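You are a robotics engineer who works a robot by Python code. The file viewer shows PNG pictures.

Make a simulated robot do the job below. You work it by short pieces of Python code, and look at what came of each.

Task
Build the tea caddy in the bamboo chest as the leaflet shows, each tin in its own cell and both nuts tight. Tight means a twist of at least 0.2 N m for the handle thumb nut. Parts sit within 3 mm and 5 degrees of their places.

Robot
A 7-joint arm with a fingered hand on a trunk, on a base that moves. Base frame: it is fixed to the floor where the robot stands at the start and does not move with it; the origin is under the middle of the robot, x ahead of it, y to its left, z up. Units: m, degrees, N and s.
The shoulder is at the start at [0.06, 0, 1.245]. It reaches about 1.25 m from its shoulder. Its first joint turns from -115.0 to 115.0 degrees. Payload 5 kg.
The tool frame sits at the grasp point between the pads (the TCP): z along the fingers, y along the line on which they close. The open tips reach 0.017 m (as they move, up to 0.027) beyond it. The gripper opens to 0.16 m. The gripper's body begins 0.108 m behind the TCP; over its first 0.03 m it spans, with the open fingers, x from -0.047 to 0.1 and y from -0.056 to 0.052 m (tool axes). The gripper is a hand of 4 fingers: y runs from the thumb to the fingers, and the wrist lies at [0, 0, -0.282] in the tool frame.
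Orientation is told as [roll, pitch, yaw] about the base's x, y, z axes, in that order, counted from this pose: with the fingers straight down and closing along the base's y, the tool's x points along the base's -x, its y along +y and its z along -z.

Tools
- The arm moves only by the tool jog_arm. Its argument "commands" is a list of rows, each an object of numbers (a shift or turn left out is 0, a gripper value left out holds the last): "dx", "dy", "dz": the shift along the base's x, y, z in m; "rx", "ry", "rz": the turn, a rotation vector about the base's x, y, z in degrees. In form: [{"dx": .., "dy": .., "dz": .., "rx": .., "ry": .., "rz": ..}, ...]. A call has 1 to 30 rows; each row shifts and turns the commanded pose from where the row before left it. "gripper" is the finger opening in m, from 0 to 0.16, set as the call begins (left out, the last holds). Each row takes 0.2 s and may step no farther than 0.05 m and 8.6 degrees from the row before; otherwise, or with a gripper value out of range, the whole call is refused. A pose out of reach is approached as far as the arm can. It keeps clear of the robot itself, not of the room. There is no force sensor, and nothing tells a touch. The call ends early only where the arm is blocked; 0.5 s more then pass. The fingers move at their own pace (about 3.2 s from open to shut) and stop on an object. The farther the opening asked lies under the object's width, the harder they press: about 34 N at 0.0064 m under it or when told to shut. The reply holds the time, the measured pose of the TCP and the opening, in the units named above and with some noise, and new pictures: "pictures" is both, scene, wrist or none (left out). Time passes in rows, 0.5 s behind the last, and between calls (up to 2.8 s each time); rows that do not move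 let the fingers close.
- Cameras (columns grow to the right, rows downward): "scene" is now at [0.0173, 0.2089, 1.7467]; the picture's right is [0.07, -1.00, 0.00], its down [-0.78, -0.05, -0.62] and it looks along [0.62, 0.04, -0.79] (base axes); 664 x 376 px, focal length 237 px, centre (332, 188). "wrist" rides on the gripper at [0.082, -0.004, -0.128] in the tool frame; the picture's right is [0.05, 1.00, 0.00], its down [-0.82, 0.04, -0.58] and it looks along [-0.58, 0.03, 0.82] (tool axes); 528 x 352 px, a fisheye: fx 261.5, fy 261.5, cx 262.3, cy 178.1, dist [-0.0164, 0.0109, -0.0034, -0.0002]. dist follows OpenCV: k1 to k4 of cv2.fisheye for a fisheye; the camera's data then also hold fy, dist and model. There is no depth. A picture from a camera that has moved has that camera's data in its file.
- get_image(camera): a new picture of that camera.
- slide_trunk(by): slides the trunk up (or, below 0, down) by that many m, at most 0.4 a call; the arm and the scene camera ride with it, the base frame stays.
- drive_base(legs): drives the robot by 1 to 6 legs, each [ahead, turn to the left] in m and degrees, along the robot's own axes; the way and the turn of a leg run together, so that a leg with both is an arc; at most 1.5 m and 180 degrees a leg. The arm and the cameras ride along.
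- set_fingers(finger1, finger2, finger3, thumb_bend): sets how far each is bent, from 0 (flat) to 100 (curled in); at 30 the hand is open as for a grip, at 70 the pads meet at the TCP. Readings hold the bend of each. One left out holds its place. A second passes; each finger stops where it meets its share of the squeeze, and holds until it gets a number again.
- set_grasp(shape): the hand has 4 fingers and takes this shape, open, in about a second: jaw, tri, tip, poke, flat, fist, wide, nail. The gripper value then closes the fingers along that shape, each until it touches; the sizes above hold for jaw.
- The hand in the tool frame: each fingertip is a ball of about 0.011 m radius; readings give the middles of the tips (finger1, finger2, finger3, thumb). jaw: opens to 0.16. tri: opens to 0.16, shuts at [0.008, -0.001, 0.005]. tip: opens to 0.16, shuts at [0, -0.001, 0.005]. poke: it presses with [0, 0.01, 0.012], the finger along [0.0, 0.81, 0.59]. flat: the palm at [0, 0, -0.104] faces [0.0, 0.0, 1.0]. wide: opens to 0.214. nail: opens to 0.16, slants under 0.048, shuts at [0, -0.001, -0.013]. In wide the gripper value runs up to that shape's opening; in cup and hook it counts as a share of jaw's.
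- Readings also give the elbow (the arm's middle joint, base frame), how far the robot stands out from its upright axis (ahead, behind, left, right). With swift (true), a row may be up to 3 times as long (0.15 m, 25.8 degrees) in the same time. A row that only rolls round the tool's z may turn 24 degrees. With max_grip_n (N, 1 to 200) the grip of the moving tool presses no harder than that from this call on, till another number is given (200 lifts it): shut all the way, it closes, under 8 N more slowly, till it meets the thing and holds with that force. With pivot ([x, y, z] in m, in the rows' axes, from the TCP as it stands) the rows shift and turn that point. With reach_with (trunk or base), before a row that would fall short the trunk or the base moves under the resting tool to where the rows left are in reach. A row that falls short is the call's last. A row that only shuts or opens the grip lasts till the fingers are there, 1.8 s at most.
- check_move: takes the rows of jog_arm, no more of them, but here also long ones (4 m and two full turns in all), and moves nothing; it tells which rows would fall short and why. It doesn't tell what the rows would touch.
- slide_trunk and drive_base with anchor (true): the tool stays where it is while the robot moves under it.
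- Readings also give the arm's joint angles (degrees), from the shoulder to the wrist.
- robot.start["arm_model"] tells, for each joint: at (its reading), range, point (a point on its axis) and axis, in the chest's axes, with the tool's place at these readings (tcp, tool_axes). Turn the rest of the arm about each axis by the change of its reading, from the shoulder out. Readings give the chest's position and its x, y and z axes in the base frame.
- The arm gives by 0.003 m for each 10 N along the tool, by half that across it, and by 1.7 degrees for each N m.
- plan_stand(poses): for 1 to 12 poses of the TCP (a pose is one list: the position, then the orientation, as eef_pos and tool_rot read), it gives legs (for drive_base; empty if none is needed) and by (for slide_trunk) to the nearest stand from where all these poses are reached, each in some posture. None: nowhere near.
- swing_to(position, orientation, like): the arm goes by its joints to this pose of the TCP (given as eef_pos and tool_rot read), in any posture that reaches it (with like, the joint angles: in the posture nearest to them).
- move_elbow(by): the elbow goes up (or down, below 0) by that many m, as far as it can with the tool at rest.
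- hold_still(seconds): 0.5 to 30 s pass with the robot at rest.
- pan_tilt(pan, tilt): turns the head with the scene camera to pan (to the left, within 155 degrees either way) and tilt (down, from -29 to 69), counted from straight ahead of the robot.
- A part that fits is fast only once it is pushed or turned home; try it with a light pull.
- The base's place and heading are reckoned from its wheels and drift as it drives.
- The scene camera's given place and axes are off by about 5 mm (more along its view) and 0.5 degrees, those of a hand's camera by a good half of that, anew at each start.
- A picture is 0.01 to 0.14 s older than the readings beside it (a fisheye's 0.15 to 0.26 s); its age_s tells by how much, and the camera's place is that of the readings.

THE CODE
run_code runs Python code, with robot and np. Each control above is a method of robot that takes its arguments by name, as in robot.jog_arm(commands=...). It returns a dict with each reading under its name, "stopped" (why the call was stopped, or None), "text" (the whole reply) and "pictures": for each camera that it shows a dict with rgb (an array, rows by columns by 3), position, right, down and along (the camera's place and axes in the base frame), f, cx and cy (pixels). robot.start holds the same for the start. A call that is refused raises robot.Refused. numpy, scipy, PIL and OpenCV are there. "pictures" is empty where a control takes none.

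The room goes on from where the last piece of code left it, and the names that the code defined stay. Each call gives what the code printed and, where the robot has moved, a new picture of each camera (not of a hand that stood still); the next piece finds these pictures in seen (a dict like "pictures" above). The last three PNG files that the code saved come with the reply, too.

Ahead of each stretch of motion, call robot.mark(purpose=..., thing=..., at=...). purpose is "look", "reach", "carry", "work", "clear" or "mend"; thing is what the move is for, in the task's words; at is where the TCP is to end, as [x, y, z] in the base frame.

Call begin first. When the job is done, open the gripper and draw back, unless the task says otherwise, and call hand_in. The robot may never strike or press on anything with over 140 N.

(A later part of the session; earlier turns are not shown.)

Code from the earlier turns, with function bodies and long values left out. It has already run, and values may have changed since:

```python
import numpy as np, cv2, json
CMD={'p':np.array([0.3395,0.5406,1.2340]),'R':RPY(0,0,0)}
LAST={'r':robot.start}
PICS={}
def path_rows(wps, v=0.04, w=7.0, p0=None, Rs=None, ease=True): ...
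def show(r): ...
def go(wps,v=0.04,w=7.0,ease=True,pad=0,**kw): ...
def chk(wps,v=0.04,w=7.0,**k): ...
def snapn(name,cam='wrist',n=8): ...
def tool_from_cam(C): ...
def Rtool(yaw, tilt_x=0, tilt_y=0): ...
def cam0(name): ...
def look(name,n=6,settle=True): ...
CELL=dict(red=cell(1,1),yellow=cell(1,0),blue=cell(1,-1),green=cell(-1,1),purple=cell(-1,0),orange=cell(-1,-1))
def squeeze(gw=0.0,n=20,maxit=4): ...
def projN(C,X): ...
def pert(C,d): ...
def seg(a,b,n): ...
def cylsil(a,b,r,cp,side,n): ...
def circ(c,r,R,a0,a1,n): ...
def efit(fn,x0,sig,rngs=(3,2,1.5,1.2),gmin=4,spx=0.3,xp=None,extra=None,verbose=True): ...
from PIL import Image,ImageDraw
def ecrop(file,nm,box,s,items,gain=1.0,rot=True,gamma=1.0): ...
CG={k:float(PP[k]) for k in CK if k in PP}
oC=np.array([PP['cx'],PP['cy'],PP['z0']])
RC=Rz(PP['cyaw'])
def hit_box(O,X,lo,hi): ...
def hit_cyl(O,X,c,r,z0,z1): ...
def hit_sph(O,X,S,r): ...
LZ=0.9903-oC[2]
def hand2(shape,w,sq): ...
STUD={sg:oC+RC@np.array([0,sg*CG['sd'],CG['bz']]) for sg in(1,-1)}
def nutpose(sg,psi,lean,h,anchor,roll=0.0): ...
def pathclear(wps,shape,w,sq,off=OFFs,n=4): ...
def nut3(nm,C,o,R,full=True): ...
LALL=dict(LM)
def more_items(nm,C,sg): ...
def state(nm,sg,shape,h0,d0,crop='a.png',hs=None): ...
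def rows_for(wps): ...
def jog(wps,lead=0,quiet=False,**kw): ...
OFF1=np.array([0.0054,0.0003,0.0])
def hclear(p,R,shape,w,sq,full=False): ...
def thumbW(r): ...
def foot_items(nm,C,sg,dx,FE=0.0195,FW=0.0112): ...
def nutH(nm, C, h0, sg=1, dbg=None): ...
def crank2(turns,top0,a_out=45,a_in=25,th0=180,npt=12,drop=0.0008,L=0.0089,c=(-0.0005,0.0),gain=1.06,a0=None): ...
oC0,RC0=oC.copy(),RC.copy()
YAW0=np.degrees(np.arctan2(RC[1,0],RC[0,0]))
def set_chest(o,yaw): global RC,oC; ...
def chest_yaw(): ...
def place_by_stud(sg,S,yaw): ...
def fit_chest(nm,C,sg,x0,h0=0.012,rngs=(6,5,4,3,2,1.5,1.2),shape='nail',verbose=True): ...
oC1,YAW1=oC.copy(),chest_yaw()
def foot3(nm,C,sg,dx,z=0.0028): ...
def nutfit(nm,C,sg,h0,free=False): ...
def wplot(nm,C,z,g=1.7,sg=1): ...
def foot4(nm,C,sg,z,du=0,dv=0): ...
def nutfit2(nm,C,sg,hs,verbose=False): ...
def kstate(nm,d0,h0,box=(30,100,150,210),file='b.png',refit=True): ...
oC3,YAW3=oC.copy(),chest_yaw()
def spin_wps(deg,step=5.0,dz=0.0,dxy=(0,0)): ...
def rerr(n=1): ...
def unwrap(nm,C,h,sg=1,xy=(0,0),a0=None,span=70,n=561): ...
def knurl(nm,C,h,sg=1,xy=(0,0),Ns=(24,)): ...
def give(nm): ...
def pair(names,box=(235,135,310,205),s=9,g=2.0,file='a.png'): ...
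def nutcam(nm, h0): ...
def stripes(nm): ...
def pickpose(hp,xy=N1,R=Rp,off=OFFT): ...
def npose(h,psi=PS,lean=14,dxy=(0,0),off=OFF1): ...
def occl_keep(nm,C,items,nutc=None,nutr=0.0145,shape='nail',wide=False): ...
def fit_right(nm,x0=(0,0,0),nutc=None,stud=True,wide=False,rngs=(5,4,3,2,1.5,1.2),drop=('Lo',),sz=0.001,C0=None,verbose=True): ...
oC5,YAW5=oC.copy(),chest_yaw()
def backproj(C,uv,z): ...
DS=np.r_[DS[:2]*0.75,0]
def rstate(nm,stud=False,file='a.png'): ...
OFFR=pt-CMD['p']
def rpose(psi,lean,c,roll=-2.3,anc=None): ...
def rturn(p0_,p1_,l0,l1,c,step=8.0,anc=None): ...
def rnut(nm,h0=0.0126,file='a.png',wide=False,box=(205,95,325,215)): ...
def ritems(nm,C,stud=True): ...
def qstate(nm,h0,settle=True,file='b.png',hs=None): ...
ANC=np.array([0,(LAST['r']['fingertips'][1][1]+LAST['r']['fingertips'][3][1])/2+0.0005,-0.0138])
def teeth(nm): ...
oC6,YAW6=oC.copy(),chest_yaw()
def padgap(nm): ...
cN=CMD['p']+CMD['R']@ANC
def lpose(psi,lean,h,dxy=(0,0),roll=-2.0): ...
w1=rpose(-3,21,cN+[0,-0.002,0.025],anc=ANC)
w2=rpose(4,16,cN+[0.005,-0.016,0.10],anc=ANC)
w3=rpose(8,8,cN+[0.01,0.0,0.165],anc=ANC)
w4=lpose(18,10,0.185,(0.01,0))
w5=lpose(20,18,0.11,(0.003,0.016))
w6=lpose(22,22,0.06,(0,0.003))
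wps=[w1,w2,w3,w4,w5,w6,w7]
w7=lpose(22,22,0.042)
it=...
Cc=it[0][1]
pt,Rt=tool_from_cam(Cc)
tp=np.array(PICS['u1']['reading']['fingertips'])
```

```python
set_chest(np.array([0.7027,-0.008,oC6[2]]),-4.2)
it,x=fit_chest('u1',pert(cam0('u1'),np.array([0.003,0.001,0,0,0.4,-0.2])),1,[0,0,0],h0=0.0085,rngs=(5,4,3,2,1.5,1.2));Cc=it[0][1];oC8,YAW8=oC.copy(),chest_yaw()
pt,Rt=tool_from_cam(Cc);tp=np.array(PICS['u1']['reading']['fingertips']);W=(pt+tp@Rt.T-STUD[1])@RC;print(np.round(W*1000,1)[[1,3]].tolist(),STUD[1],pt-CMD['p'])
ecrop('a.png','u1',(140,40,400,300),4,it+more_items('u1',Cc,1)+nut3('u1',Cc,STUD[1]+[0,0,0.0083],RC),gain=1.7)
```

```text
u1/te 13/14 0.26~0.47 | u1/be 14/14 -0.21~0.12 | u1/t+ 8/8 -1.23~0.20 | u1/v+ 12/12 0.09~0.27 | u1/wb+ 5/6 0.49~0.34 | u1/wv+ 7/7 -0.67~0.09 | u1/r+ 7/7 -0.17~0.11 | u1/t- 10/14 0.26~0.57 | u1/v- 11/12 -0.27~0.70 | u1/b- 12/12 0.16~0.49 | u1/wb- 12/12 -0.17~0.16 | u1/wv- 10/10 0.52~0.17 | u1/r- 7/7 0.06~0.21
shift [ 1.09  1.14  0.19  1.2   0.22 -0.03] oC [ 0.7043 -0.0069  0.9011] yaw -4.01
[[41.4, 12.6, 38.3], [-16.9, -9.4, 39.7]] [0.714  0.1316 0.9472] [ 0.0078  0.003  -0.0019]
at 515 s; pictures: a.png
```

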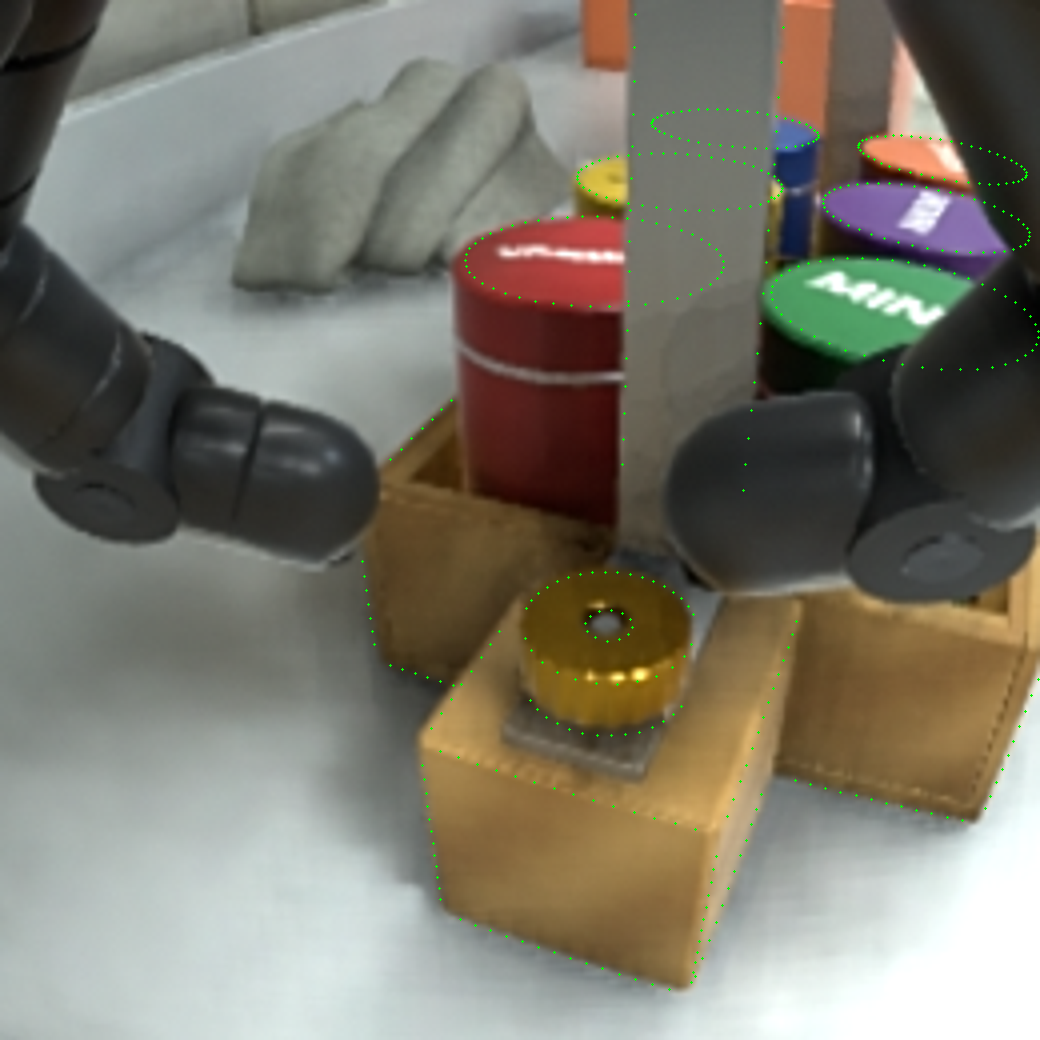

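```python
m=W[[1,3]].mean(0);d=RC@(np.array([-0.0006,-0.0003,0.0205])-m)
Rl=Rtool(-90+chest_yaw()+22,-2.0,-22);c=CMD['p']+CMD['R']@ANC+d
pl=c-Rl@ANC
robot.mark(purpose='reach',thing='first brass thumb nut: pinch to tighten further',at=pl.round(4).tolist())
r=go([(pl+[0.001,0,0.008],Rl),(pl,Rl)],v=0.008,gripper=0.034)
look('u2')
Cc,dB,x,W=state('u2',1,'nail',0.0085,np.array([0.003,0.001,0,0,0.4,-0.2])/0.7,hs=[0.008,0.009]);print(np.round(W*1000,1));du2=dB.copy()
```

```text
t 516.4 pos [0.7098, 0.1265, 0.9576] rot [1.8, -22.1, -71.9] w 0.0326 | err mm [ 1.2  1.9 -0.3] | q [-0.4, 45.6, 26.3, 105.8, -59.6, 48.9, 48.5] | stopped None
u2 nut [0.2  0.09 8.4 ] q 0.64 pinch mid [-0.3  1.4 20.2] tips z [20.5 19.9] cam [ 4.46  2.17  0.54 -0.21  0.55 -0.58]
[[ 26.   11.7  20.5]
 [-26.5  -8.9  19.9]]
at 517 s; pictures: scene, wrist, a.png
```

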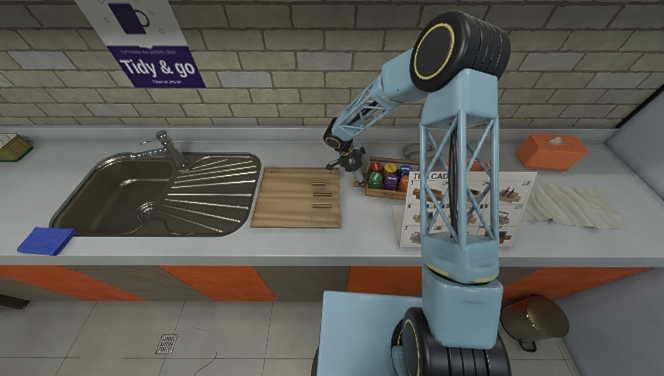

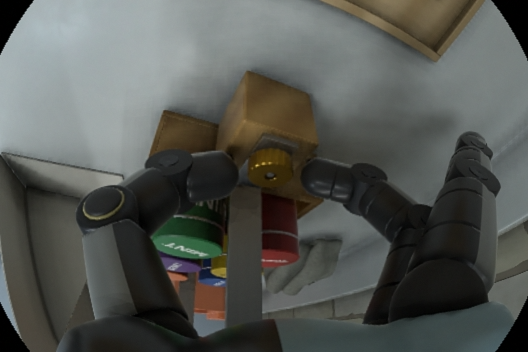

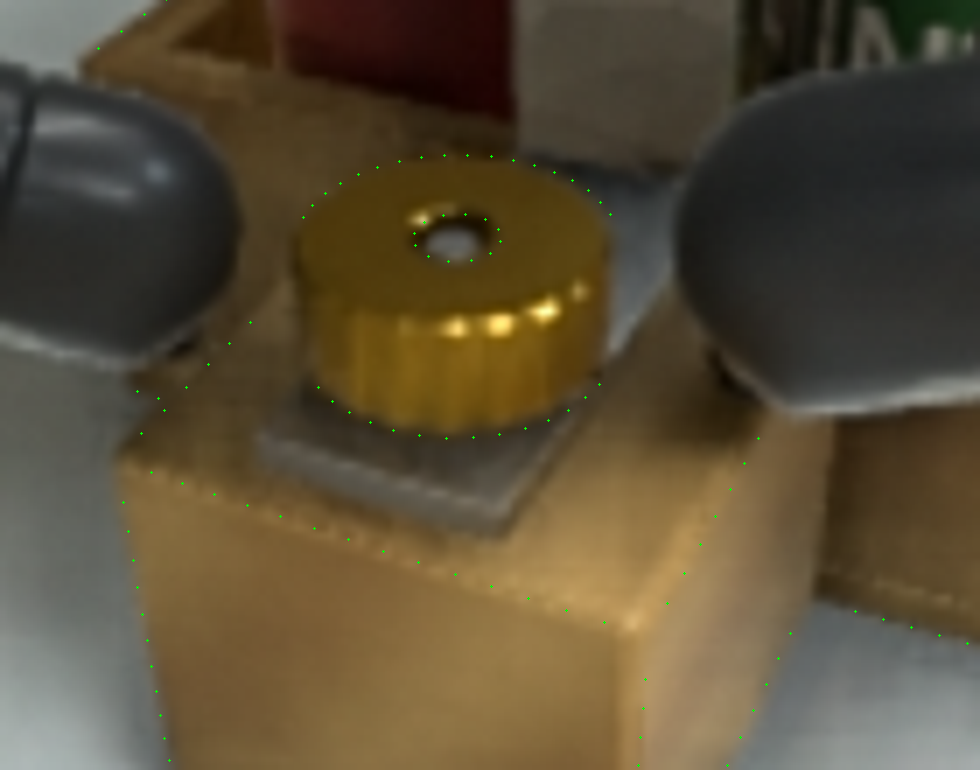

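```python
robot.mark(purpose='work',thing='first brass thumb nut: tighten',at=(CMD['p']+[0,-0.001,-0.0014]).round(4).tolist())
r=jog([(CMD['p']+RC@np.array([0.0004,-0.001,-0.0014]),CMD['R'])],gripper=0.0,max_grip_n=200,quiet=True)
r=squeeze(0.0,200);snapn('v0',n=10)
def lphase(nm):
    a,p,q=stripes(nm);F=(p*np.hanning(len(p))*np.exp(-22j*np.radians(a))).sum()/220
    return round(float((-np.degrees(np.angle(F))/22-0.072*(a.mean()-90))%(360/22)),1),round(float(abs(F)),3)
print('v0',give('v0'),lphase('v0'),lphase('u2'),lphase('m7'))
Cc,dB,x,W=state('v0',1,'nail',0.0085,du2/0.7,hs=[0.008,0.009],crop='c.png');print(np.round(W*1000,1))
ANC=np.array([0,(r['fingertips'][1][1]+r['fingertips'][3][1])/2+0.0005,-0.0138])
for i in range(1,5):
    r=jog(spin_wps(-7.5,2.5),quiet=True);LAST['r']=r;nm='v%d'%i;snapn(nm,n=10);print(nm,give(nm),lphase(nm),r['fingertips'][1::2],np.round((np.array(r['eef_pos'])-CMD['p'])*1000,1),r['tool_rot'])
pair(['v0','v2','v4'],box=(232,135,304,205),s=7,g=2.2)
```

```text
t 519.2 pos [0.7114, 0.1276, 0.9544] rot [2.0, -22.1, -71.8] w 0.0173 | err mm [ 2.5  4.  -2.1] | q [-0.4, 45.8, 26.1, 105.7, -59.8, 48.7, 48.5] | stopped None
[[0.0296, 0.0988, 0.0029], [-0.0002, 0.0195, -0.0115], [-0.0295, 0.1, 0.0034], [0.0011, -0.0215, -0.0148]]
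v0 [-0.12  0.11  0.08] (4.2, 0.017) (11.5, 0.01) (12.1, 0.016)
v0 nut [-0.04 -0.02  8.08] q 0.66 pinch mid [ 0.3  0.7 17.4] tips z [16.5 18.3] cam [ 4.12  3.4  -2.36 -0.59  0.61 -0.65]
[[ 19.7   7.4  16.5]
 [-19.2  -5.9  18.3]]
v1 [-0.02  0.02  0.63] (7.4, 0.013) [[-0.0002, 0.0195, -0.0115], [0.0011, -0.0215, -0.0148]] [ 1.5  2.6 -2.1] [2.0, -21.9, -78.9]
v2 [ 0.21 -0.15  0.57] (10.6, 0.018) [[-0.0002, 0.0195, -0.0115], [0.0011, -0.0215, -0.0148]] [ 1.7  2.5 -2. ] [2.1, -21.8, -86.3]
v3 [ 0.05 -0.08  0.66] (10.8, 0.013) [[-0.0002, 0.0195, -0.0115], [-0.0004, -0.0211, -0.0144]] [ 2.8  3.4 -1.8] [2.0, -22.0, -93.9]
v4 [ 0.09 -0.03  1.  ] (6.1, 0.01) [[-0.0002, 0.0195, -0.0115], [-0.0004, -0.0211, -0.0144]] [ 2.9  3.4 -1.7] [2.0, -21.9, -101.1]
at 523 s; pictures: scene, wrist, c.png, a.png
```

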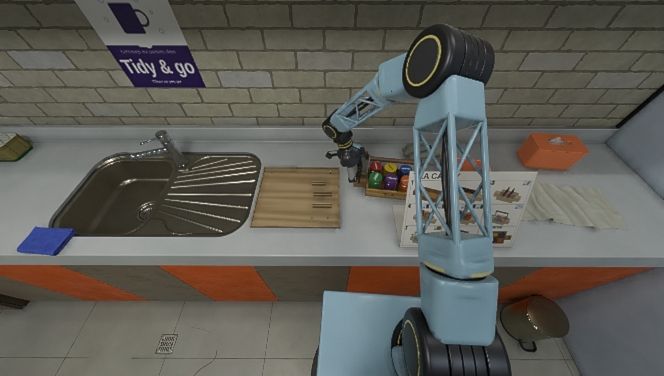

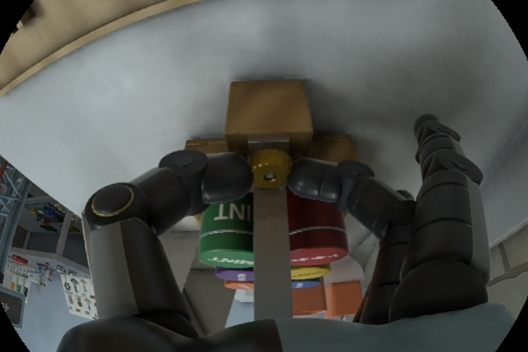

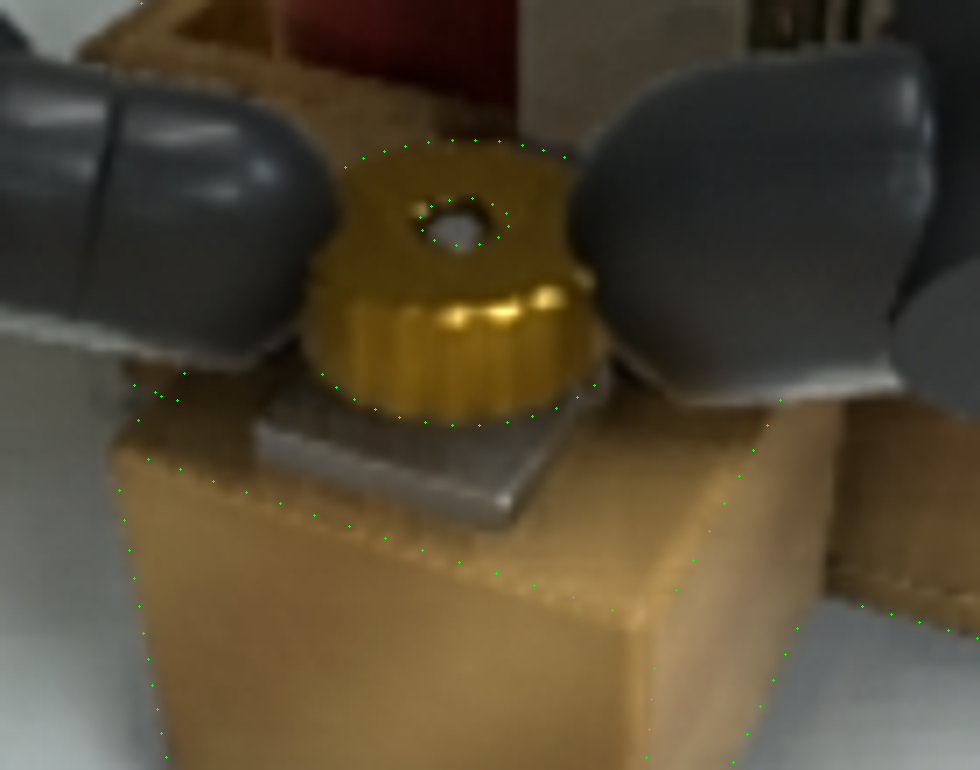

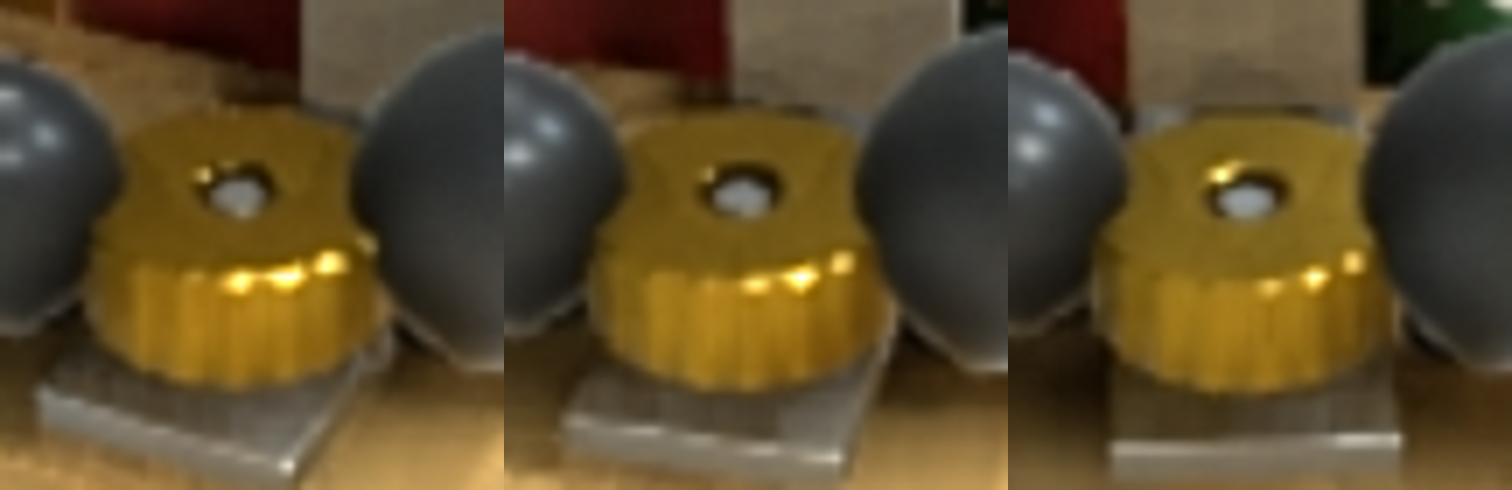

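```python
for nm,y0 in(('v0',0),('v1',-0.5),('v2',-1.5),('v3',-3),('v4',-5)):
    set_chest(oC8,YAW8);it,x=fit_chest(nm,pert(cam0(nm),np.array([0.004,0.003,-0.001,-0.3,0.4,-0.3])),1,[0,0,y0],h0=0.0085,rngs=(5,4,3,2,1.5,1.2),verbose=False)
Cc=it[0][1];oC9,YAW9=oC.copy(),chest_yaw()
ecrop('a.png','v4',(140,60,420,320),4,it+more_items('v4',Cc,1),gain=1.8)
print(STUD,oC-oC0,YAW9-YAW0)
```

```text
shift [ 0.57 -0.1   0.37 -1.21 -0.25  0.2 ] oC [ 0.7057 -0.0071  0.9011] yaw -3.64
shift [ 1.34 -1.07  0.46 -1.38 -0.42  0.06] oC [ 0.7067 -0.008   0.9011] yaw -3.55
shift [ 0.92 -0.34 -2.87 -1.81 -0.55  0.03] oC [ 0.6983 -0.0066  0.9011] yaw -6.87
shift [ 0.88 -1.33 -2.18 -1.3  -0.77 -0.25] oC [ 0.6999 -0.0078  0.9011] yaw -6.19
shift [ 1.67  0.19 -1.96 -1.36 -0.44 -0.18] oC [ 0.7012 -0.0063  0.9011] yaw -5.97
{1: array([0.7156, 0.1318, 0.9472]), -1: array([ 0.6868, -0.1443,  0.9472])} [-0.0023 -0.0034  0.    ] -9.46696075037864
at 523 s; pictures: a.png
```

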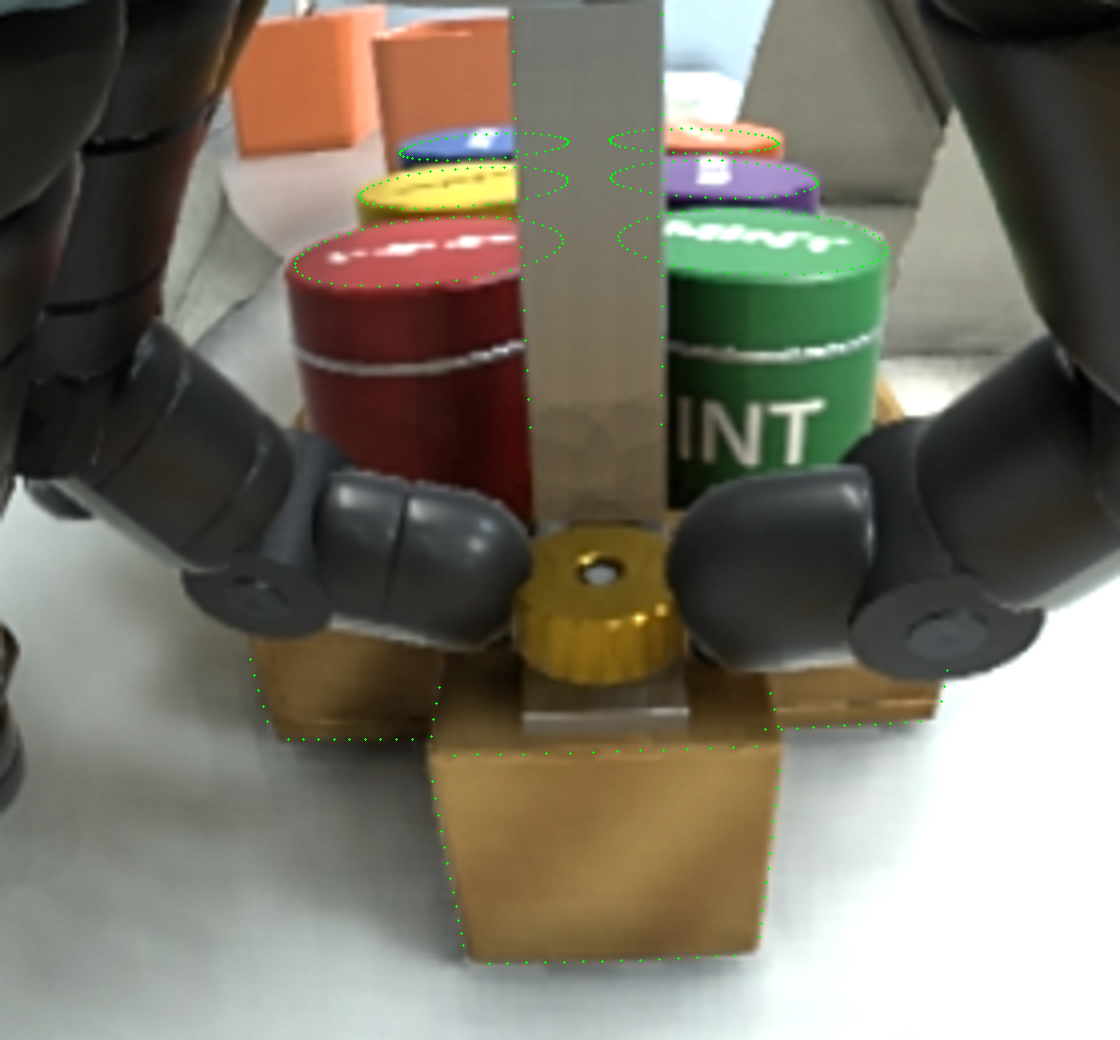

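```python
cN=CMD['p']+CMD['R']@ANC;yw=-90+chest_yaw()
def cpose(c,yaw,lean): R=Rtool(yaw,0,lean);return (c-R@ANC,R)
wps=[(CMD['p']+[0,0.004,0.024],CMD['R']),cpose(cN+[0,0.02,0.09],yw-2,-18),cpose(cN+[-0.004,0.018,0.16],yw,-8),cpose(cN+[-0.008,0.0,0.20],yw,0)]
print(pathclear(wps[:1],'nail',0.06,False,off=OFF1),pathclear(wps,'nail',0.09,False,off=OFF1)[1:],pathclear(wps,'nail',0.16,False,off=OFF1)[2:])
robot.mark(purpose='clear',thing='first brass thumb nut and the tea caddy',at=wps[-1][0].round(4).tolist())
rows,pe,Re=path_rows(wps,0.018,4)
r=robot.jog_arm(commands=[dict(dx=0.0)]*2+rows,gripper=0.16);CMD['p'],CMD['R']=pe,Re;show(r)
look('z1',n=12);show(LAST['r'])
Image.fromarray(np.clip(np.asarray(PICS['z1']['rgb'])*1.4,0,255).astype(np.uint8)).crop((150,40,380,300)).resize((920,1040),Image.BICUBIC).rotate(180).save('a.png')
```

```text
[('block', 20)] [('upright', 42), ('upright', 51), ('upright', 73)] [('upright', 77), ('upright', 92)]
t 529.2 pos [0.7005, 0.1303, 1.1531] rot [0.0, -0.2, -95.8] w 0.16 | err mm [ 1.6  2.2 -2.4] | q [19.9, 32.1, 42.7, 100.5, -25.5, 57.6, 38.3] | stopped None
t 529.7 pos [0.7002, 0.1307, 1.1534] rot [0.0, -0.2, -95.8] w 0.16 | err mm [ 1.3  2.6 -2.1] | q [19.9, 32.1, 42.7, 100.5, -25.4, 57.7, 38.3] | stopped None
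at 530 s; pictures: scene, wrist, a.png
```

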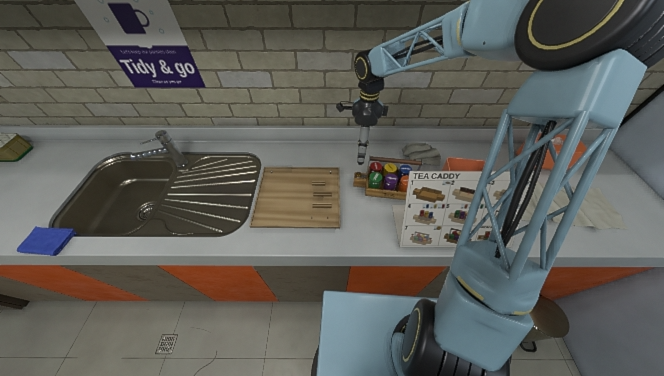

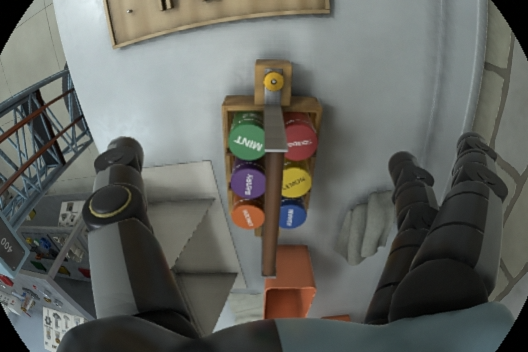

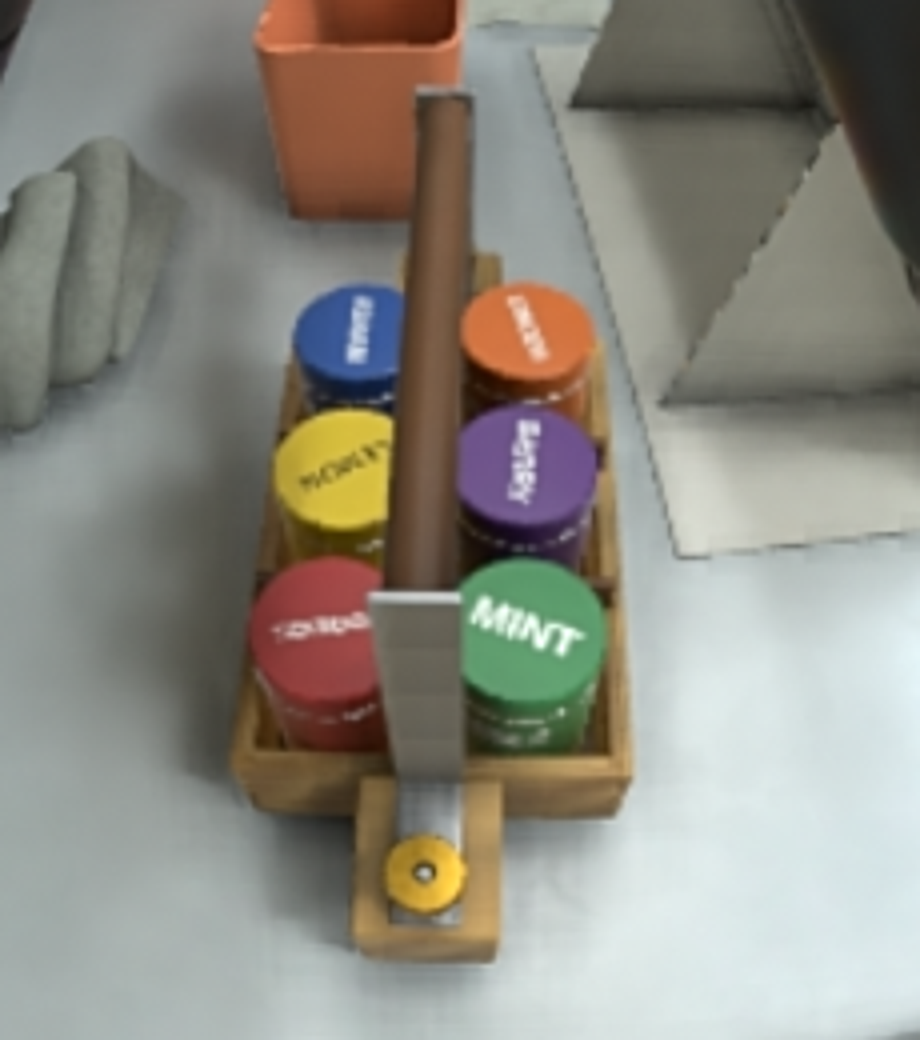

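```python
CL={q:((CELL[q]-oC0)@RC0)[:2] for q in CELL};print({q:np.round(v*1000,1).tolist() for q,v in CL.items()})
names=list(LALL)
def all_items(nm,C,L,hd=(0,0,0)):
    G=CG;a,b,bl,bw,bz,H,sd,t=[G[k] for k in('a','b','bl','bw','bz','H','sd','t')];E={};cp=RC.T@(C['position']-oC)
    for s,k in((1,'+'),(-1,'-')):
        E['r'+k]=seg((s*b,-a+0.003,H),(s*b,a-0.003,H),30)
        for s2,k2 in((1,'L'),(-1,'R')):
            E['t'+k+k2]=seg((s*bw,s2*(a+0.004),bz),(s*bw,s2*(bl-0.002),bz),12)
            E['w'+k+k2]=seg((s*(bw+0.003),s2*a,H),(s*(b-0.002),s2*a,H),10)
            E['i'+k+k2]=seg((s*0.015,s2*(a-t),H),(s*(b-t-0.002),s2*(a-t),H),10)
        E['te'+k]=seg((-bw+0.002,s*bl,bz),(bw-0.002,s*bl,bz),12)
        if s*cp[1]>bl+0.005: E['be'+k]=seg((-bw+0.002,s*bl,0),(bw-0.002,s*bl,0),12)
    for q in names: E['L'+q]=circ((L[q][0],L[q][1],LZ),0.02568,np.eye(3),0,360,48)
    return [(nm,C,oC+X@RC.T,T@RC.T,k) for k,(X,T) in E.items()]
def vis(nm,C,items,L):
    pt,Rt=tool_from_cam(C);tips=np.array(PICS[nm]['reading']['fingertips']);w=tips[1,1]-tips[3,1]-0.024
    S,r=hand2('nail',w,False);k=S[:,2]>-0.1;S=(pt+S[k]@Rt.T-oC)@RC;r=r[k]+0.004;cp=RC.T@(C['position']-oC);out=[]
    for s in(1,-1): S=np.vstack([S,[0,s*CG['sd'],0.06]]);r=np.r_[r,0.0145]
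    for _,_,Xw,T,k in items:
        X=(Xw-oC)@RC;h=hit_sph(cp,X,S,r)|hit_box(cp,X,(-0.0115,-0.1,0.152),(0.0115,0.1,0.176))
        for s in(1,-1): ys=sorted([s*0.0995,s*0.1045]);h|=hit_box(cp,X,(-0.013,ys[0],0.052),(0.013,ys[1],0.177))
        for q in names:
            if k!='L'+q: h|=hit_cyl(cp,X,L[q][:2],0.0275,0.046,0.0885 if k[0]=='L' else 0.0905)
        uv=projN(C,Xw);h|=(uv[:,1]>312)|(uv[:,1]<3)|(np.hypot(uv[:,0]-262,uv[:,1]-178)>285);out.append(~h)
    return out
def fit_all(nm,o0,y0,d0=np.zeros(6),verbose=False):
    set_chest(o0,y0);C=pert(cam0(nm),d0);L0={q:np.array(LALL[q][:2],float) for q in names};kp_=vis(nm,C,all_items(nm,C,L0),L0)
    def f(x):
        set_chest(o0+np.r_[x[0],x[1],0],y0+x[2]);C2=pert(C,np.r_[0,0,x[3],x[4],x[5],0]);L={q:L0[q]+x[6+2*i:8+2*i] for i,q in enumerate(names)}
        return [(a,b,X[k],T[k],l) for (a,b,X,T,l),k in zip(all_items(nm,C2,L),kp_) if k.sum()>=3]
    x,sd,M=efit(f,np.zeros(18),[0.006,0.006,2,0.002,0.15,0.15]+[0.002]*12,rngs=(4,3,2,1.5,1.2),verbose=verbose)
    it=f(x);print(nm,'oC',np.round(oC,4),round(chest_yaw(),2),np.round(x[3:6]*[1e3,1,1],2))
    for i,q in enumerate(names):
        if sd[6+2*i]<0.0012: print('  ',q,np.round((L0[q]+x[6+2*i:8+2*i]-CL[q])*1000,1),np.round(sd[6+2*i:8+2*i]*1000,2))
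    return it
it=fit_all('z1',oC9,YAW9,verbose=True);oCf,YAWf=oC.copy(),chest_yaw()
ecrop('a.png','z1',(205,50,335,250),6,it,gain=1.4)
```

```text
{'red': [31.5, 63.1], 'yellow': [31.5, 0.0], 'blue': [31.5, -63.1], 'green': [-31.5, 63.1], 'purple': [-31.5, -0.0], 'orange': [-31.5, -63.1]}
z1/r+ 21/21 -0.03~0.35 | z1/t+L 12/12 0.01~0.31 | z1/w+L 2/10 -0.06~0.38 | z1/i+L 10/10 -0.02~0.16 | z1/te+ 10/12 -0.13~0.60 | z1/be+ 12/12 0.33~0.18 | z1/r- 28/30 -0.06~0.34 | z1/t-L 12/12 0.06~0.10 | z1/w-L 10/10 0.55~0.09 | z1/i-L 10/10 -0.09~0.14 | z1/t-R 4/4 -0.72~0.08 | z1/Lgreen 38/38 0.16~0.32 | z1/Lred 30/30 0.00~0.34 | z1/Lorange 40/40 -0.08~0.32 | z1/Lblue 28/28 0.05~0.38 | z1/Lpurple 40/40 -0.00~0.35 | z1/Lyellow 28/28 -0.06~0.17
z1 oC [ 0.7008 -0.0097  0.9011] -3.95 [ 0.78 -0.2   0.09]
   green [2.  2.2] [0.16 0.17]
   red [0.3 2.9] [0.19 0.18]
   orange [-1.1 -0.8] [0.21 0.26]
   blue [0.8 0.8] [0.24 0.28]
   purple [1.4 0.7] [0.18 0.19]
   yellow [-0.2  3.2] [0.19 0.21]
at 530 s; pictures: a.png
```

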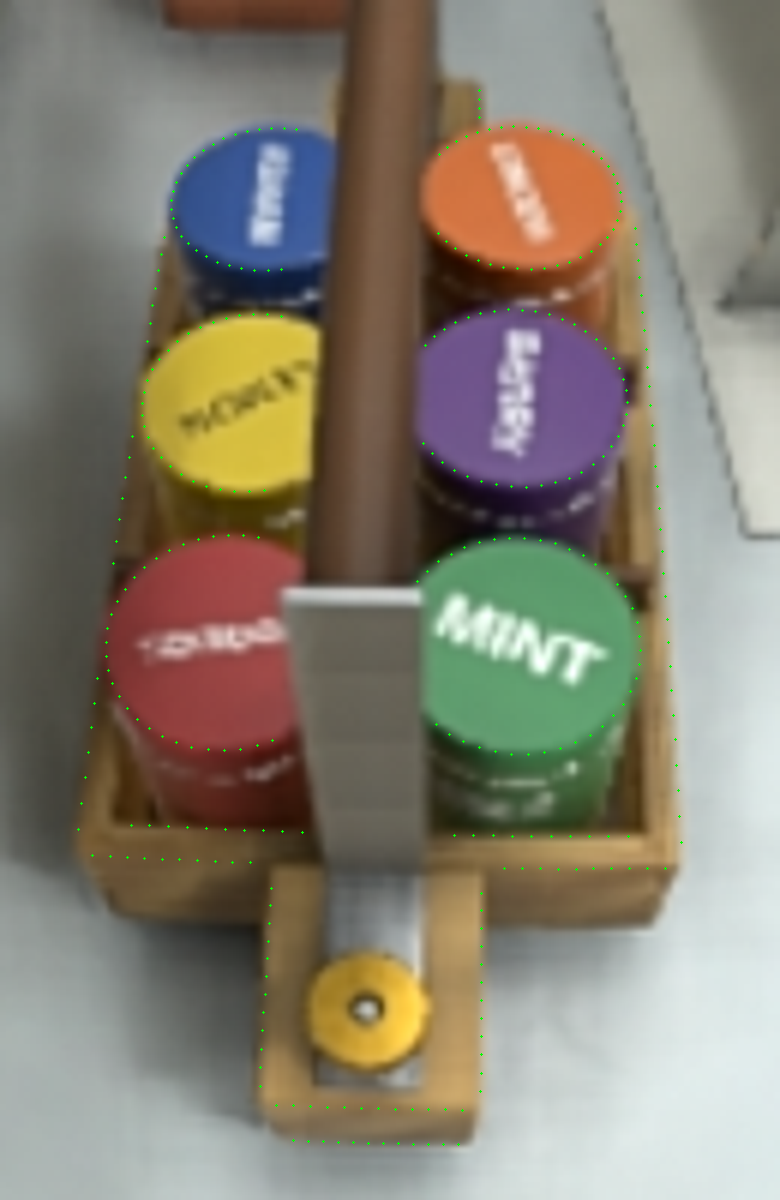

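```python
def chest_items(nm,C,L,lz,lr):
    G=CG;a,b,bl,bw,bz,H,sd,t=[G[k] for k in('a','b','bl','bw','bz','H','sd','t')];E={};cp=RC.T@(C['position']-oC)
    for s,k in((1,'+'),(-1,'-')):
        E['r'+k]=seg((s*b,-a+0.003,H),(s*b,a-0.003,H),24)
        if s*cp[0]>b+0.01: E['rb'+k]=seg((s*b,-a+0.003,0),(s*b,a-0.003,0),16)
        for s2,k2 in((1,'L'),(-1,'R')):
            E['t'+k+k2]=seg((s*bw,s2*(a+0.004),bz),(s*bw,s2*(bl-0.002),bz),8)
            E['w'+k+k2]=seg((s*(bw+0.003),s2*a,H),(s*(b-0.002),s2*a,H),10)
            E['i'+k+k2]=seg((s*0.015,s2*(a-t),H),(s*(b-t-0.002),s2*(a-t),H),10)
            if s2*cp[1]>a+0.02: E['wb'+k+k2]=seg((s*(bw+0.004),s2*a,0),(s*(b-0.002),s2*a,0),8)
        E['te'+k]=seg((-bw+0.002,s*bl,bz),(bw-0.002,s*bl,bz),10)
        if s*cp[1]>bl+0.005: E['be'+k]=seg((-bw+0.002,s*bl,0),(bw-0.002,s*bl,0),10)
    for q in names: E['L'+q]=circ((L[q][0],L[q][1],lz),lr,np.eye(3),0,360,36)
    return [(nm,C,oC+X@RC.T,T@RC.T,k) for k,(X,T) in E.items()]
def vis2(nm,C,items,L):
    out=vis(nm,C,items,L);cp=RC.T@(C['position']-oC);G=CG;m=0.0006
    for i,(_,_,Xw,T,k) in enumerate(items):
        X=(Xw-oC)@RC;out[i]&=~(hit_box(cp,X,(-G['bw']+m,-G['bl']+m,0),(G['bw']-m,G['bl']-m,G['bz']-m))|hit_box(cp,X,(-G['b']+m,-G['a']+m,0),(G['b']-m,G['a']-m,G['H']-m)))
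    return out
L0={q:np.array(LALL[q][:2],float)+[0,0.001] for q in names}
VIEWS={'z1':(oCf,YAWf),'u1':(oC8+[-0.003,-0.001,0],YAW8),'p5':(oC5,YAW5),'p6':(oC5,YAW5),'r1':(oC6+[0.0008,0,0],YAW6),'s0':(oC6,YAW6),'q1':(np.array([0.7010,-0.0082,oC6[2]]),-3.52),'q2':(np.array([0.7023,-0.0079,oC6[2]]),-3.57),'r0':(oC6+[-0.001,0,0],YAW6),'k10':(oC3+[-0.003,0.0005,0],YAW3)}
SOL={}
for nm,(o0,y0) in VIEWS.items():
    set_chest(o0,y0);C=cam0(nm);kp_=vis2(nm,C,chest_items(nm,C,L0,LZ,0.02568),L0)
    def f(x):
        set_chest(o0+np.r_[x[0],x[1],0],y0+x[2]);C2=pert(C,np.r_[0,0,x[3],x[4],x[5],0]);L={q:L0[q]+x[6+2*i:8+2*i] for i,q in enumerate(names)}
        return [(a,b,X[k],T[k],l) for (a,b,X,T,l),k in zip(chest_items(nm,C2,L,LZ,0.02568),kp_) if k.sum()>=3]
    x,sd,M=efit(f,np.zeros(18),[0.004,0.004,1.5,0.002,0.3,0.3]+[0.002]*12,rngs=(5,4,3,2,1.5,1.2),verbose=False);it=f(x)
    SOL[nm]=(oC.copy(),chest_yaw(),it[0][1]);n=sum(ok.sum() for _,_,ok in M);N=sum(len(ok) for _,_,ok in M)
    print(nm,np.round(x[:6]*[1e3,1e3,1,1e3,1,1],2),'%d/%d'%(n,N),{q:np.round((L0[q]+x[6+2*i:8+2*i]-CL[q])*1000,1).tolist() for i,q in enumerate(names) if sd[7+2*i]<0.0006})
    if nm in('r0','q1'): ecrop(nm+'.png',nm,(10,0,270,170),4,it,gain=1.6)
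set_chest(oCf,YAWf)
```

```text
z1 [-0.42 -0.76 -0.    0.38 -0.33  0.16] 276/289 {'green': [2.0, 2.4], 'red': [0.2, 3.1], 'orange': [-1.2, -1.0], 'blue': [1.0, 0.7], 'purple': [1.5, 0.7], 'yellow': [-0.1, 3.3]}
u1 [ 1.12  0.19  0.05 -0.75 -0.04  0.13] 143/157 {'green': [1.5, 1.9], 'red': [-0.5, 3.0], 'purple': [1.9, 1.5]}
p5 [-1.06  0.94  0.16 -0.03  0.23  0.19] 58/59 {'orange': [-0.8, 0.0]}
p6 [-0.88  0.13  0.04 -0.86  0.04  0.1 ] 51/52 {'orange': [-1.2, 0.0]}
r1 [-1.49  0.83  0.16  0.26  0.37  0.32] 65/65 {'orange': [-0.2, -0.2]}
s0 [-1.37 -0.75  0.08  1.52 -0.12  0.18] 55/56 {'orange': [-0.0, 0.2]}
q1 [ 0.81  1.2  -0.16  2.22  0.43 -0.25] 118/119 {'orange': [-2.4, -0.3], 'blue': [0.5, 1.5]}
q2 [-0.39  0.59 -0.08  1.11  0.29  0.11] 119/122 {'orange': [-2.3, -0.3], 'blue': [0.7, 1.4]}
r0 [ 1.08  2.72 -0.03  2.35  0.63 -0.39] 109/111 {'orange': [-2.7, -0.7], 'blue': [0.0, 1.4]}
k10 [ 0.91 -0.34 -0.23 -2.14 -0.36  0.12] 137/166 {'red': [-0.1, 2.0], 'yellow': [-0.1, 2.0]}
at 530 s; pictures: q1.png, r0.png
```

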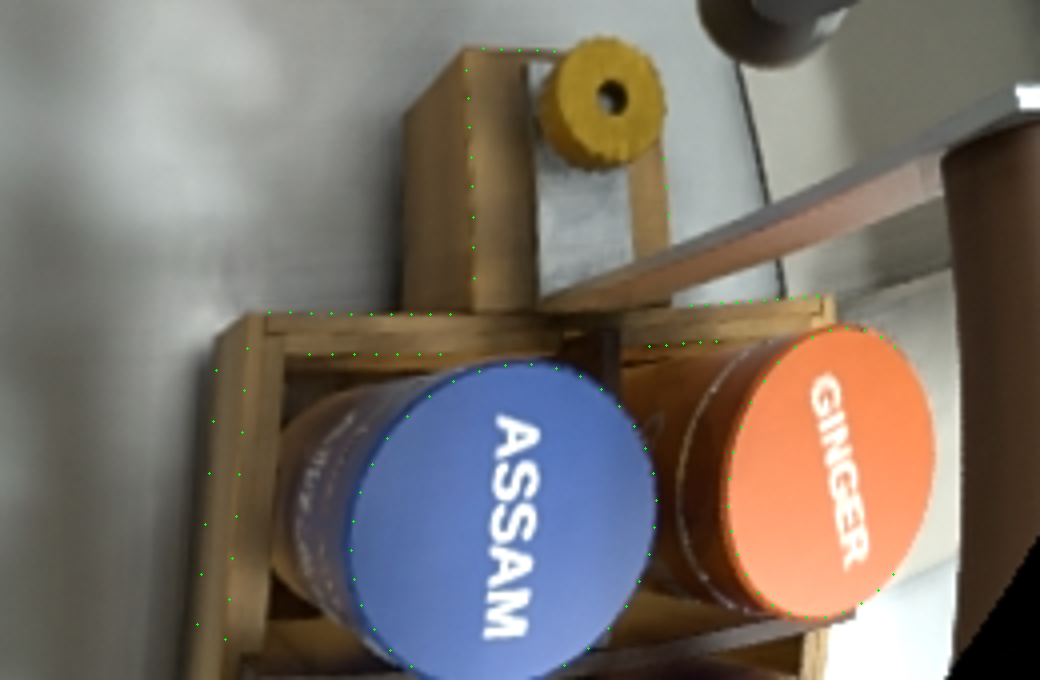

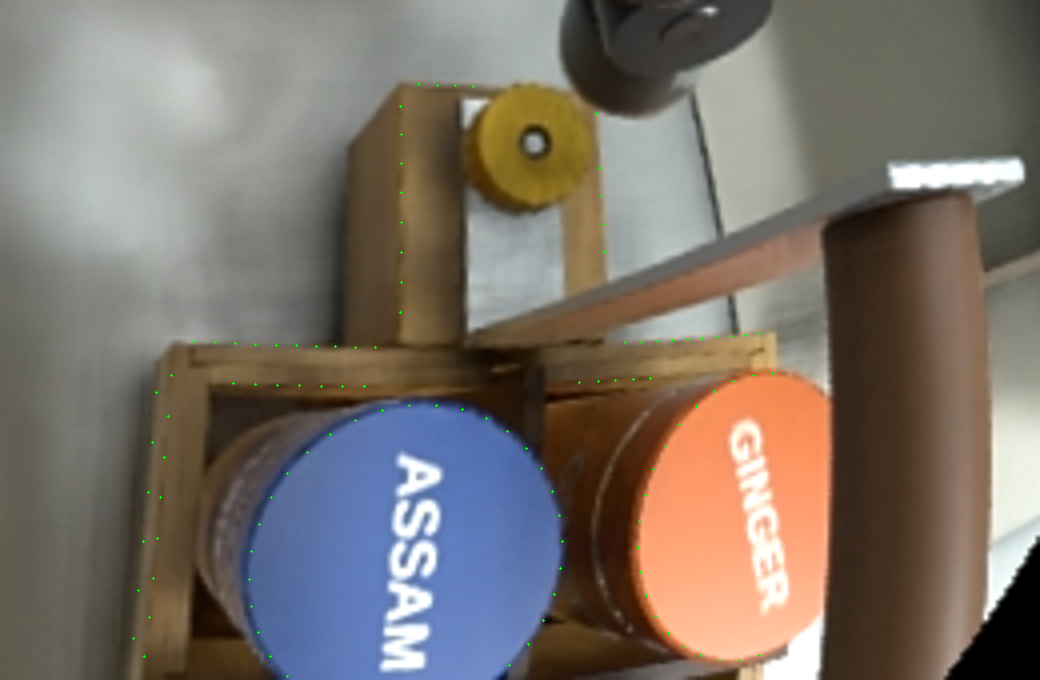

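```python
def fit_view(nm,o0,y0,lz=LZ,L0=L0,show_=None,box=None,rngs=(5,4,3,2,1.5,1.2)):
    set_chest(o0,y0);C=cam0(nm);kp_=vis2(nm,C,chest_items(nm,C,L0,lz,0.02568),L0)
    def f(x):
        set_chest(o0+np.r_[x[0],x[1],0],y0+x[2]);C2=pert(C,np.r_[0,0,x[3],x[4],x[5],0]);L={q:L0[q]+x[6+2*i:8+2*i] for i,q in enumerate(names)}
        return [(a,b,X[k],T[k],l) for (a,b,X,T,l),k in zip(chest_items(nm,C2,L,lz,0.02568),kp_) if k.sum()>=3]
    x,sd,M=efit(f,np.zeros(18),[0.004,0.004,1.5,0.002,0.3,0.3]+[0.002]*12,rngs=rngs,verbose=False);it=f(x)
    n=sum(ok.sum() for _,_,ok in M);N=sum(len(ok) for _,_,ok in M);res={q:(L0[q]+x[6+2*i:8+2*i]-CL[q]) for i,q in enumerate(names) if sd[7+2*i]<0.0006}
    print(nm,'cam',np.round((it[0][1]['position']-oC)@RC*1000),np.round(x[:6]*[1e3,1e3,1,1e3,1,1],1),'%d/%d'%(n,N),{q:np.round(v*1000,1).tolist() for q,v in res.items()})
    if show_: ecrop(show_,nm,box,4,it,gain=1.6)
    return it[0][1],res
Lold={q:np.array(LALL[q][:2],float) for q in names}
for nm in('h14','h20','n12','t2','k2','k3','k4'): fit_view(nm,oC0+([-0.003,0,0] if nm[0]=='k' else [0,0,0]),YAW0,L0=Lold)
for nm in('k6','k7','k9'): fit_view(nm,oC1+[-0.005,0.003,0],YAW1)
for nm in('k10','m0','m1'): fit_view(nm,oC3+[-0.003,0,0],YAW3)
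set_chest(oCf,YAWf)
```

```text
h14 cam [-63.  -0. 364.] [-1.8  5.5  0.2  0.4  0.5  0.1] 111/128 {'green': [0.6, -1.4], 'red': [6.3, 0.8], 'orange': [-0.8, -2.5]}
h20 cam [-63.  -3. 302.] [-1.3  4.4  0.1  0.   0.3  0.1] 119/122 {'green': [0.5, -1.5], 'red': [-0.9, 0.8], 'orange': [-0.6, -2.5], 'purple': [1.4, -2.0], 'yellow': [-0.2, 1.1]}
n12 cam [-39. 236. 183.] [-1.7  1.4  0.  -0.9 -0.1  0.4] 128/133 {'green': [0.9, -2.1], 'red': [-0.5, -0.7], 'purple': [1.6, -1.6]}
t2 cam [-80. 228. 139.] [ 1.1 -0.8  0.  -2.7 -0.9  0.2] 119/130 {'green': [0.8, -2.7], 'red': [-0.9, -0.1]}
k2 cam [112. 237. 205.] [ 1.8  1.2 -0.  -2.1  0.2  0.2] 238/271 {'green': [0.4, -1.2], 'red': [-0.2, -0.2], 'blue': [0.6, 1.3], 'purple': [1.7, -1.0], 'yellow': [0.0, 2.1]}
k3 cam [100. 237. 175.] [ 1.5  0.4  0.  -1.   0.1  0.3] 213/224 {'red': [-0.4, -0.3], 'blue': [0.8, 1.0], 'yellow': [-0.0, 1.7]}
k4 cam [101. 237. 171.] [ 0.9  1.5 -0.1 -0.6 -0.   0.3] 207/221 {'red': [-0.2, -0.1], 'blue': [0.6, 1.0], 'yellow': [0.5, 1.8]}
k6 cam [ 97. 236. 174.] [ 2.   1.  -0.  -0.6  0.2  0.2] 201/222 {'red': [-0.4, 2.4], 'blue': [0.1, 2.1], 'yellow': [-0.3, 3.2]}
k7 cam [ 99. 236. 167.] [ 3.1  1.9 -0.1 -1.2  0.  -0. ] 173/209 {'red': [-0.8, 1.5], 'yellow': [-0.5, 3.9]}
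k9 cam [102. 236. 164.] [ 2.3 -0.2 -0.3 -0.3 -0.3 -0.2] 155/191 {'red': [-1.1, 1.5], 'yellow': [-0.9, 1.2]}
k10 cam [ 73. 231. 157.] [ 0.4  0.7 -0.2 -1.9 -0.1  0.4] 137/165 {'red': [0.2, 2.4], 'yellow': [0.1, 3.2]}
m0 cam [ 61. 246. 211.] [ 0.3  2.2 -0.3 -0.5  0.1  0.1] 225/244 {'red': [0.8, 3.4], 'blue': [0.9, 2.4], 'purple': [1.8, 1.3], 'yellow': [-0.2, 4.3]}
m1 cam [-56. 243. 147.] [ 0.5  0.6 -1.   0.2  0.  -0. ] 125/130 {'green': [1.3, -0.0], 'red': [0.5, 1.6]}
at 530 s; pictures: none, as the robot has not moved
```

```python
TL={'red':CL['red']+[0.0002,0.0032],'green':CL['green']+[0.0018,0.0024],'yellow':CL['yellow']+[-0.0001,0.0037],'purple':CL['purple']+[0.0016,0.0012],'blue':CL['blue']+[0.0006,0.0014],'orange':CL['orange']+[-0.0007,0]}
ims=[]
for nm,o0,y0,box in(('m0',oC3+[-0.003,0,0],YAW3,(150,140,250,250)),('k10',oC3+[-0.003,0,0],YAW3,(125,175,225,285))):
    C,res=fit_view(nm,o0,y0);cp=RC.T@(C['position']-oC);c=CL['red']+res['red']
    def f(x): return [(nm,C,oC+X@RC.T,T@RC.T,'s') for X,T in[cylsil(np.r_[c+[x[1],0],0.050],np.r_[c+[x[1],0],0.068],x[0],cp,s,10) for s in(1,-1)]]
    x,sd,M=efit(f,[0.025,0],[0.002,0.001],rngs=(2,1.5,1.2));print(x)
    ecrop('t.png',nm,box,7,f(x),gain=2.2);ims.append(np.array(Image.open('t.png')))
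Image.fromarray(np.hstack(ims)).save('a.png')
set_chest(oCf,YAWf)
def dpose(v,z,lean=36,psi=1.5,u=0.001,roll=-1.5):
    R=Rtool(-90+chest_yaw()+psi,roll,-lean);return (oC+RC@np.array([u,v,CG['bz']+z])-R@np.array([0,-0.001,-0.0132])-OFFZ,R)
OFFZ=np.array([0.005,0.0005,-0.001])
for lean in(30,36,42):
    for v in(0.112,0.100):
        p,R=dpose(v,0.0165,lean);print(lean,v,hclear(p+OFFZ,R,'nail',0.04,False,True))
```

```text
m0 cam [ 61. 246. 211.] [ 0.3  2.2 -0.3 -0.5  0.1  0.1] 225/244 {'red': [0.8, 3.4], 'blue': [0.9, 2.4], 'purple': [1.8, 1.3], 'yellow': [-0.2, 4.3]}
m0/s 9/10 0.00~0.46 | m0/s 10/10 0.00~0.08
[ 0.0263 -0.    ]
k10 cam [ 73. 231. 157.] [ 0.4  0.7 -0.2 -1.9 -0.1  0.4] 137/165 {'red': [0.2, 2.4], 'yellow': [0.1, 3.2]}
k10/s 10/10 -0.04~0.11 | k10/s 10/10 -0.03~0.12
[0.0264 0.0003]
30 0.112 {'upright': 9, 'bar': 12, 'foot': 11, 'block': 5, 'chest': 6, 'tins': 7, 'leaf': 189, 'counter': 40, 'tub': 305}
30 0.1 {'upright': 5, 'bar': 1, 'foot': 11, 'block': 5, 'chest': 3, 'tins': -5, 'leaf': 180, 'counter': 40, 'tub': 293}
36 0.112 {'upright': 9, 'bar': 23, 'foot': 11, 'block': 5, 'chest': 6, 'tins': 7, 'leaf': 198, 'counter': 37, 'tub': 307}
36 0.1 {'upright': 8, 'bar': 11, 'foot': 11, 'block': 5, 'chest': 3, 'tins': -5, 'leaf': 189, 'counter': 37, 'tub': 295}
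42 0.112 {'upright': 9, 'bar': 33, 'foot': 11, 'block': 5, 'chest': 6, 'tins': 7, 'leaf': 204, 'counter': 34, 'tub': 310}
42 0.1 {'upright': 8, 'bar': 21, 'foot': 11, 'block': 5, 'chest': 3, 'tins': -5, 'leaf': 195, 'counter': 34, 'tub': 298}
at 530 s; pictures: t.png, a.png
```

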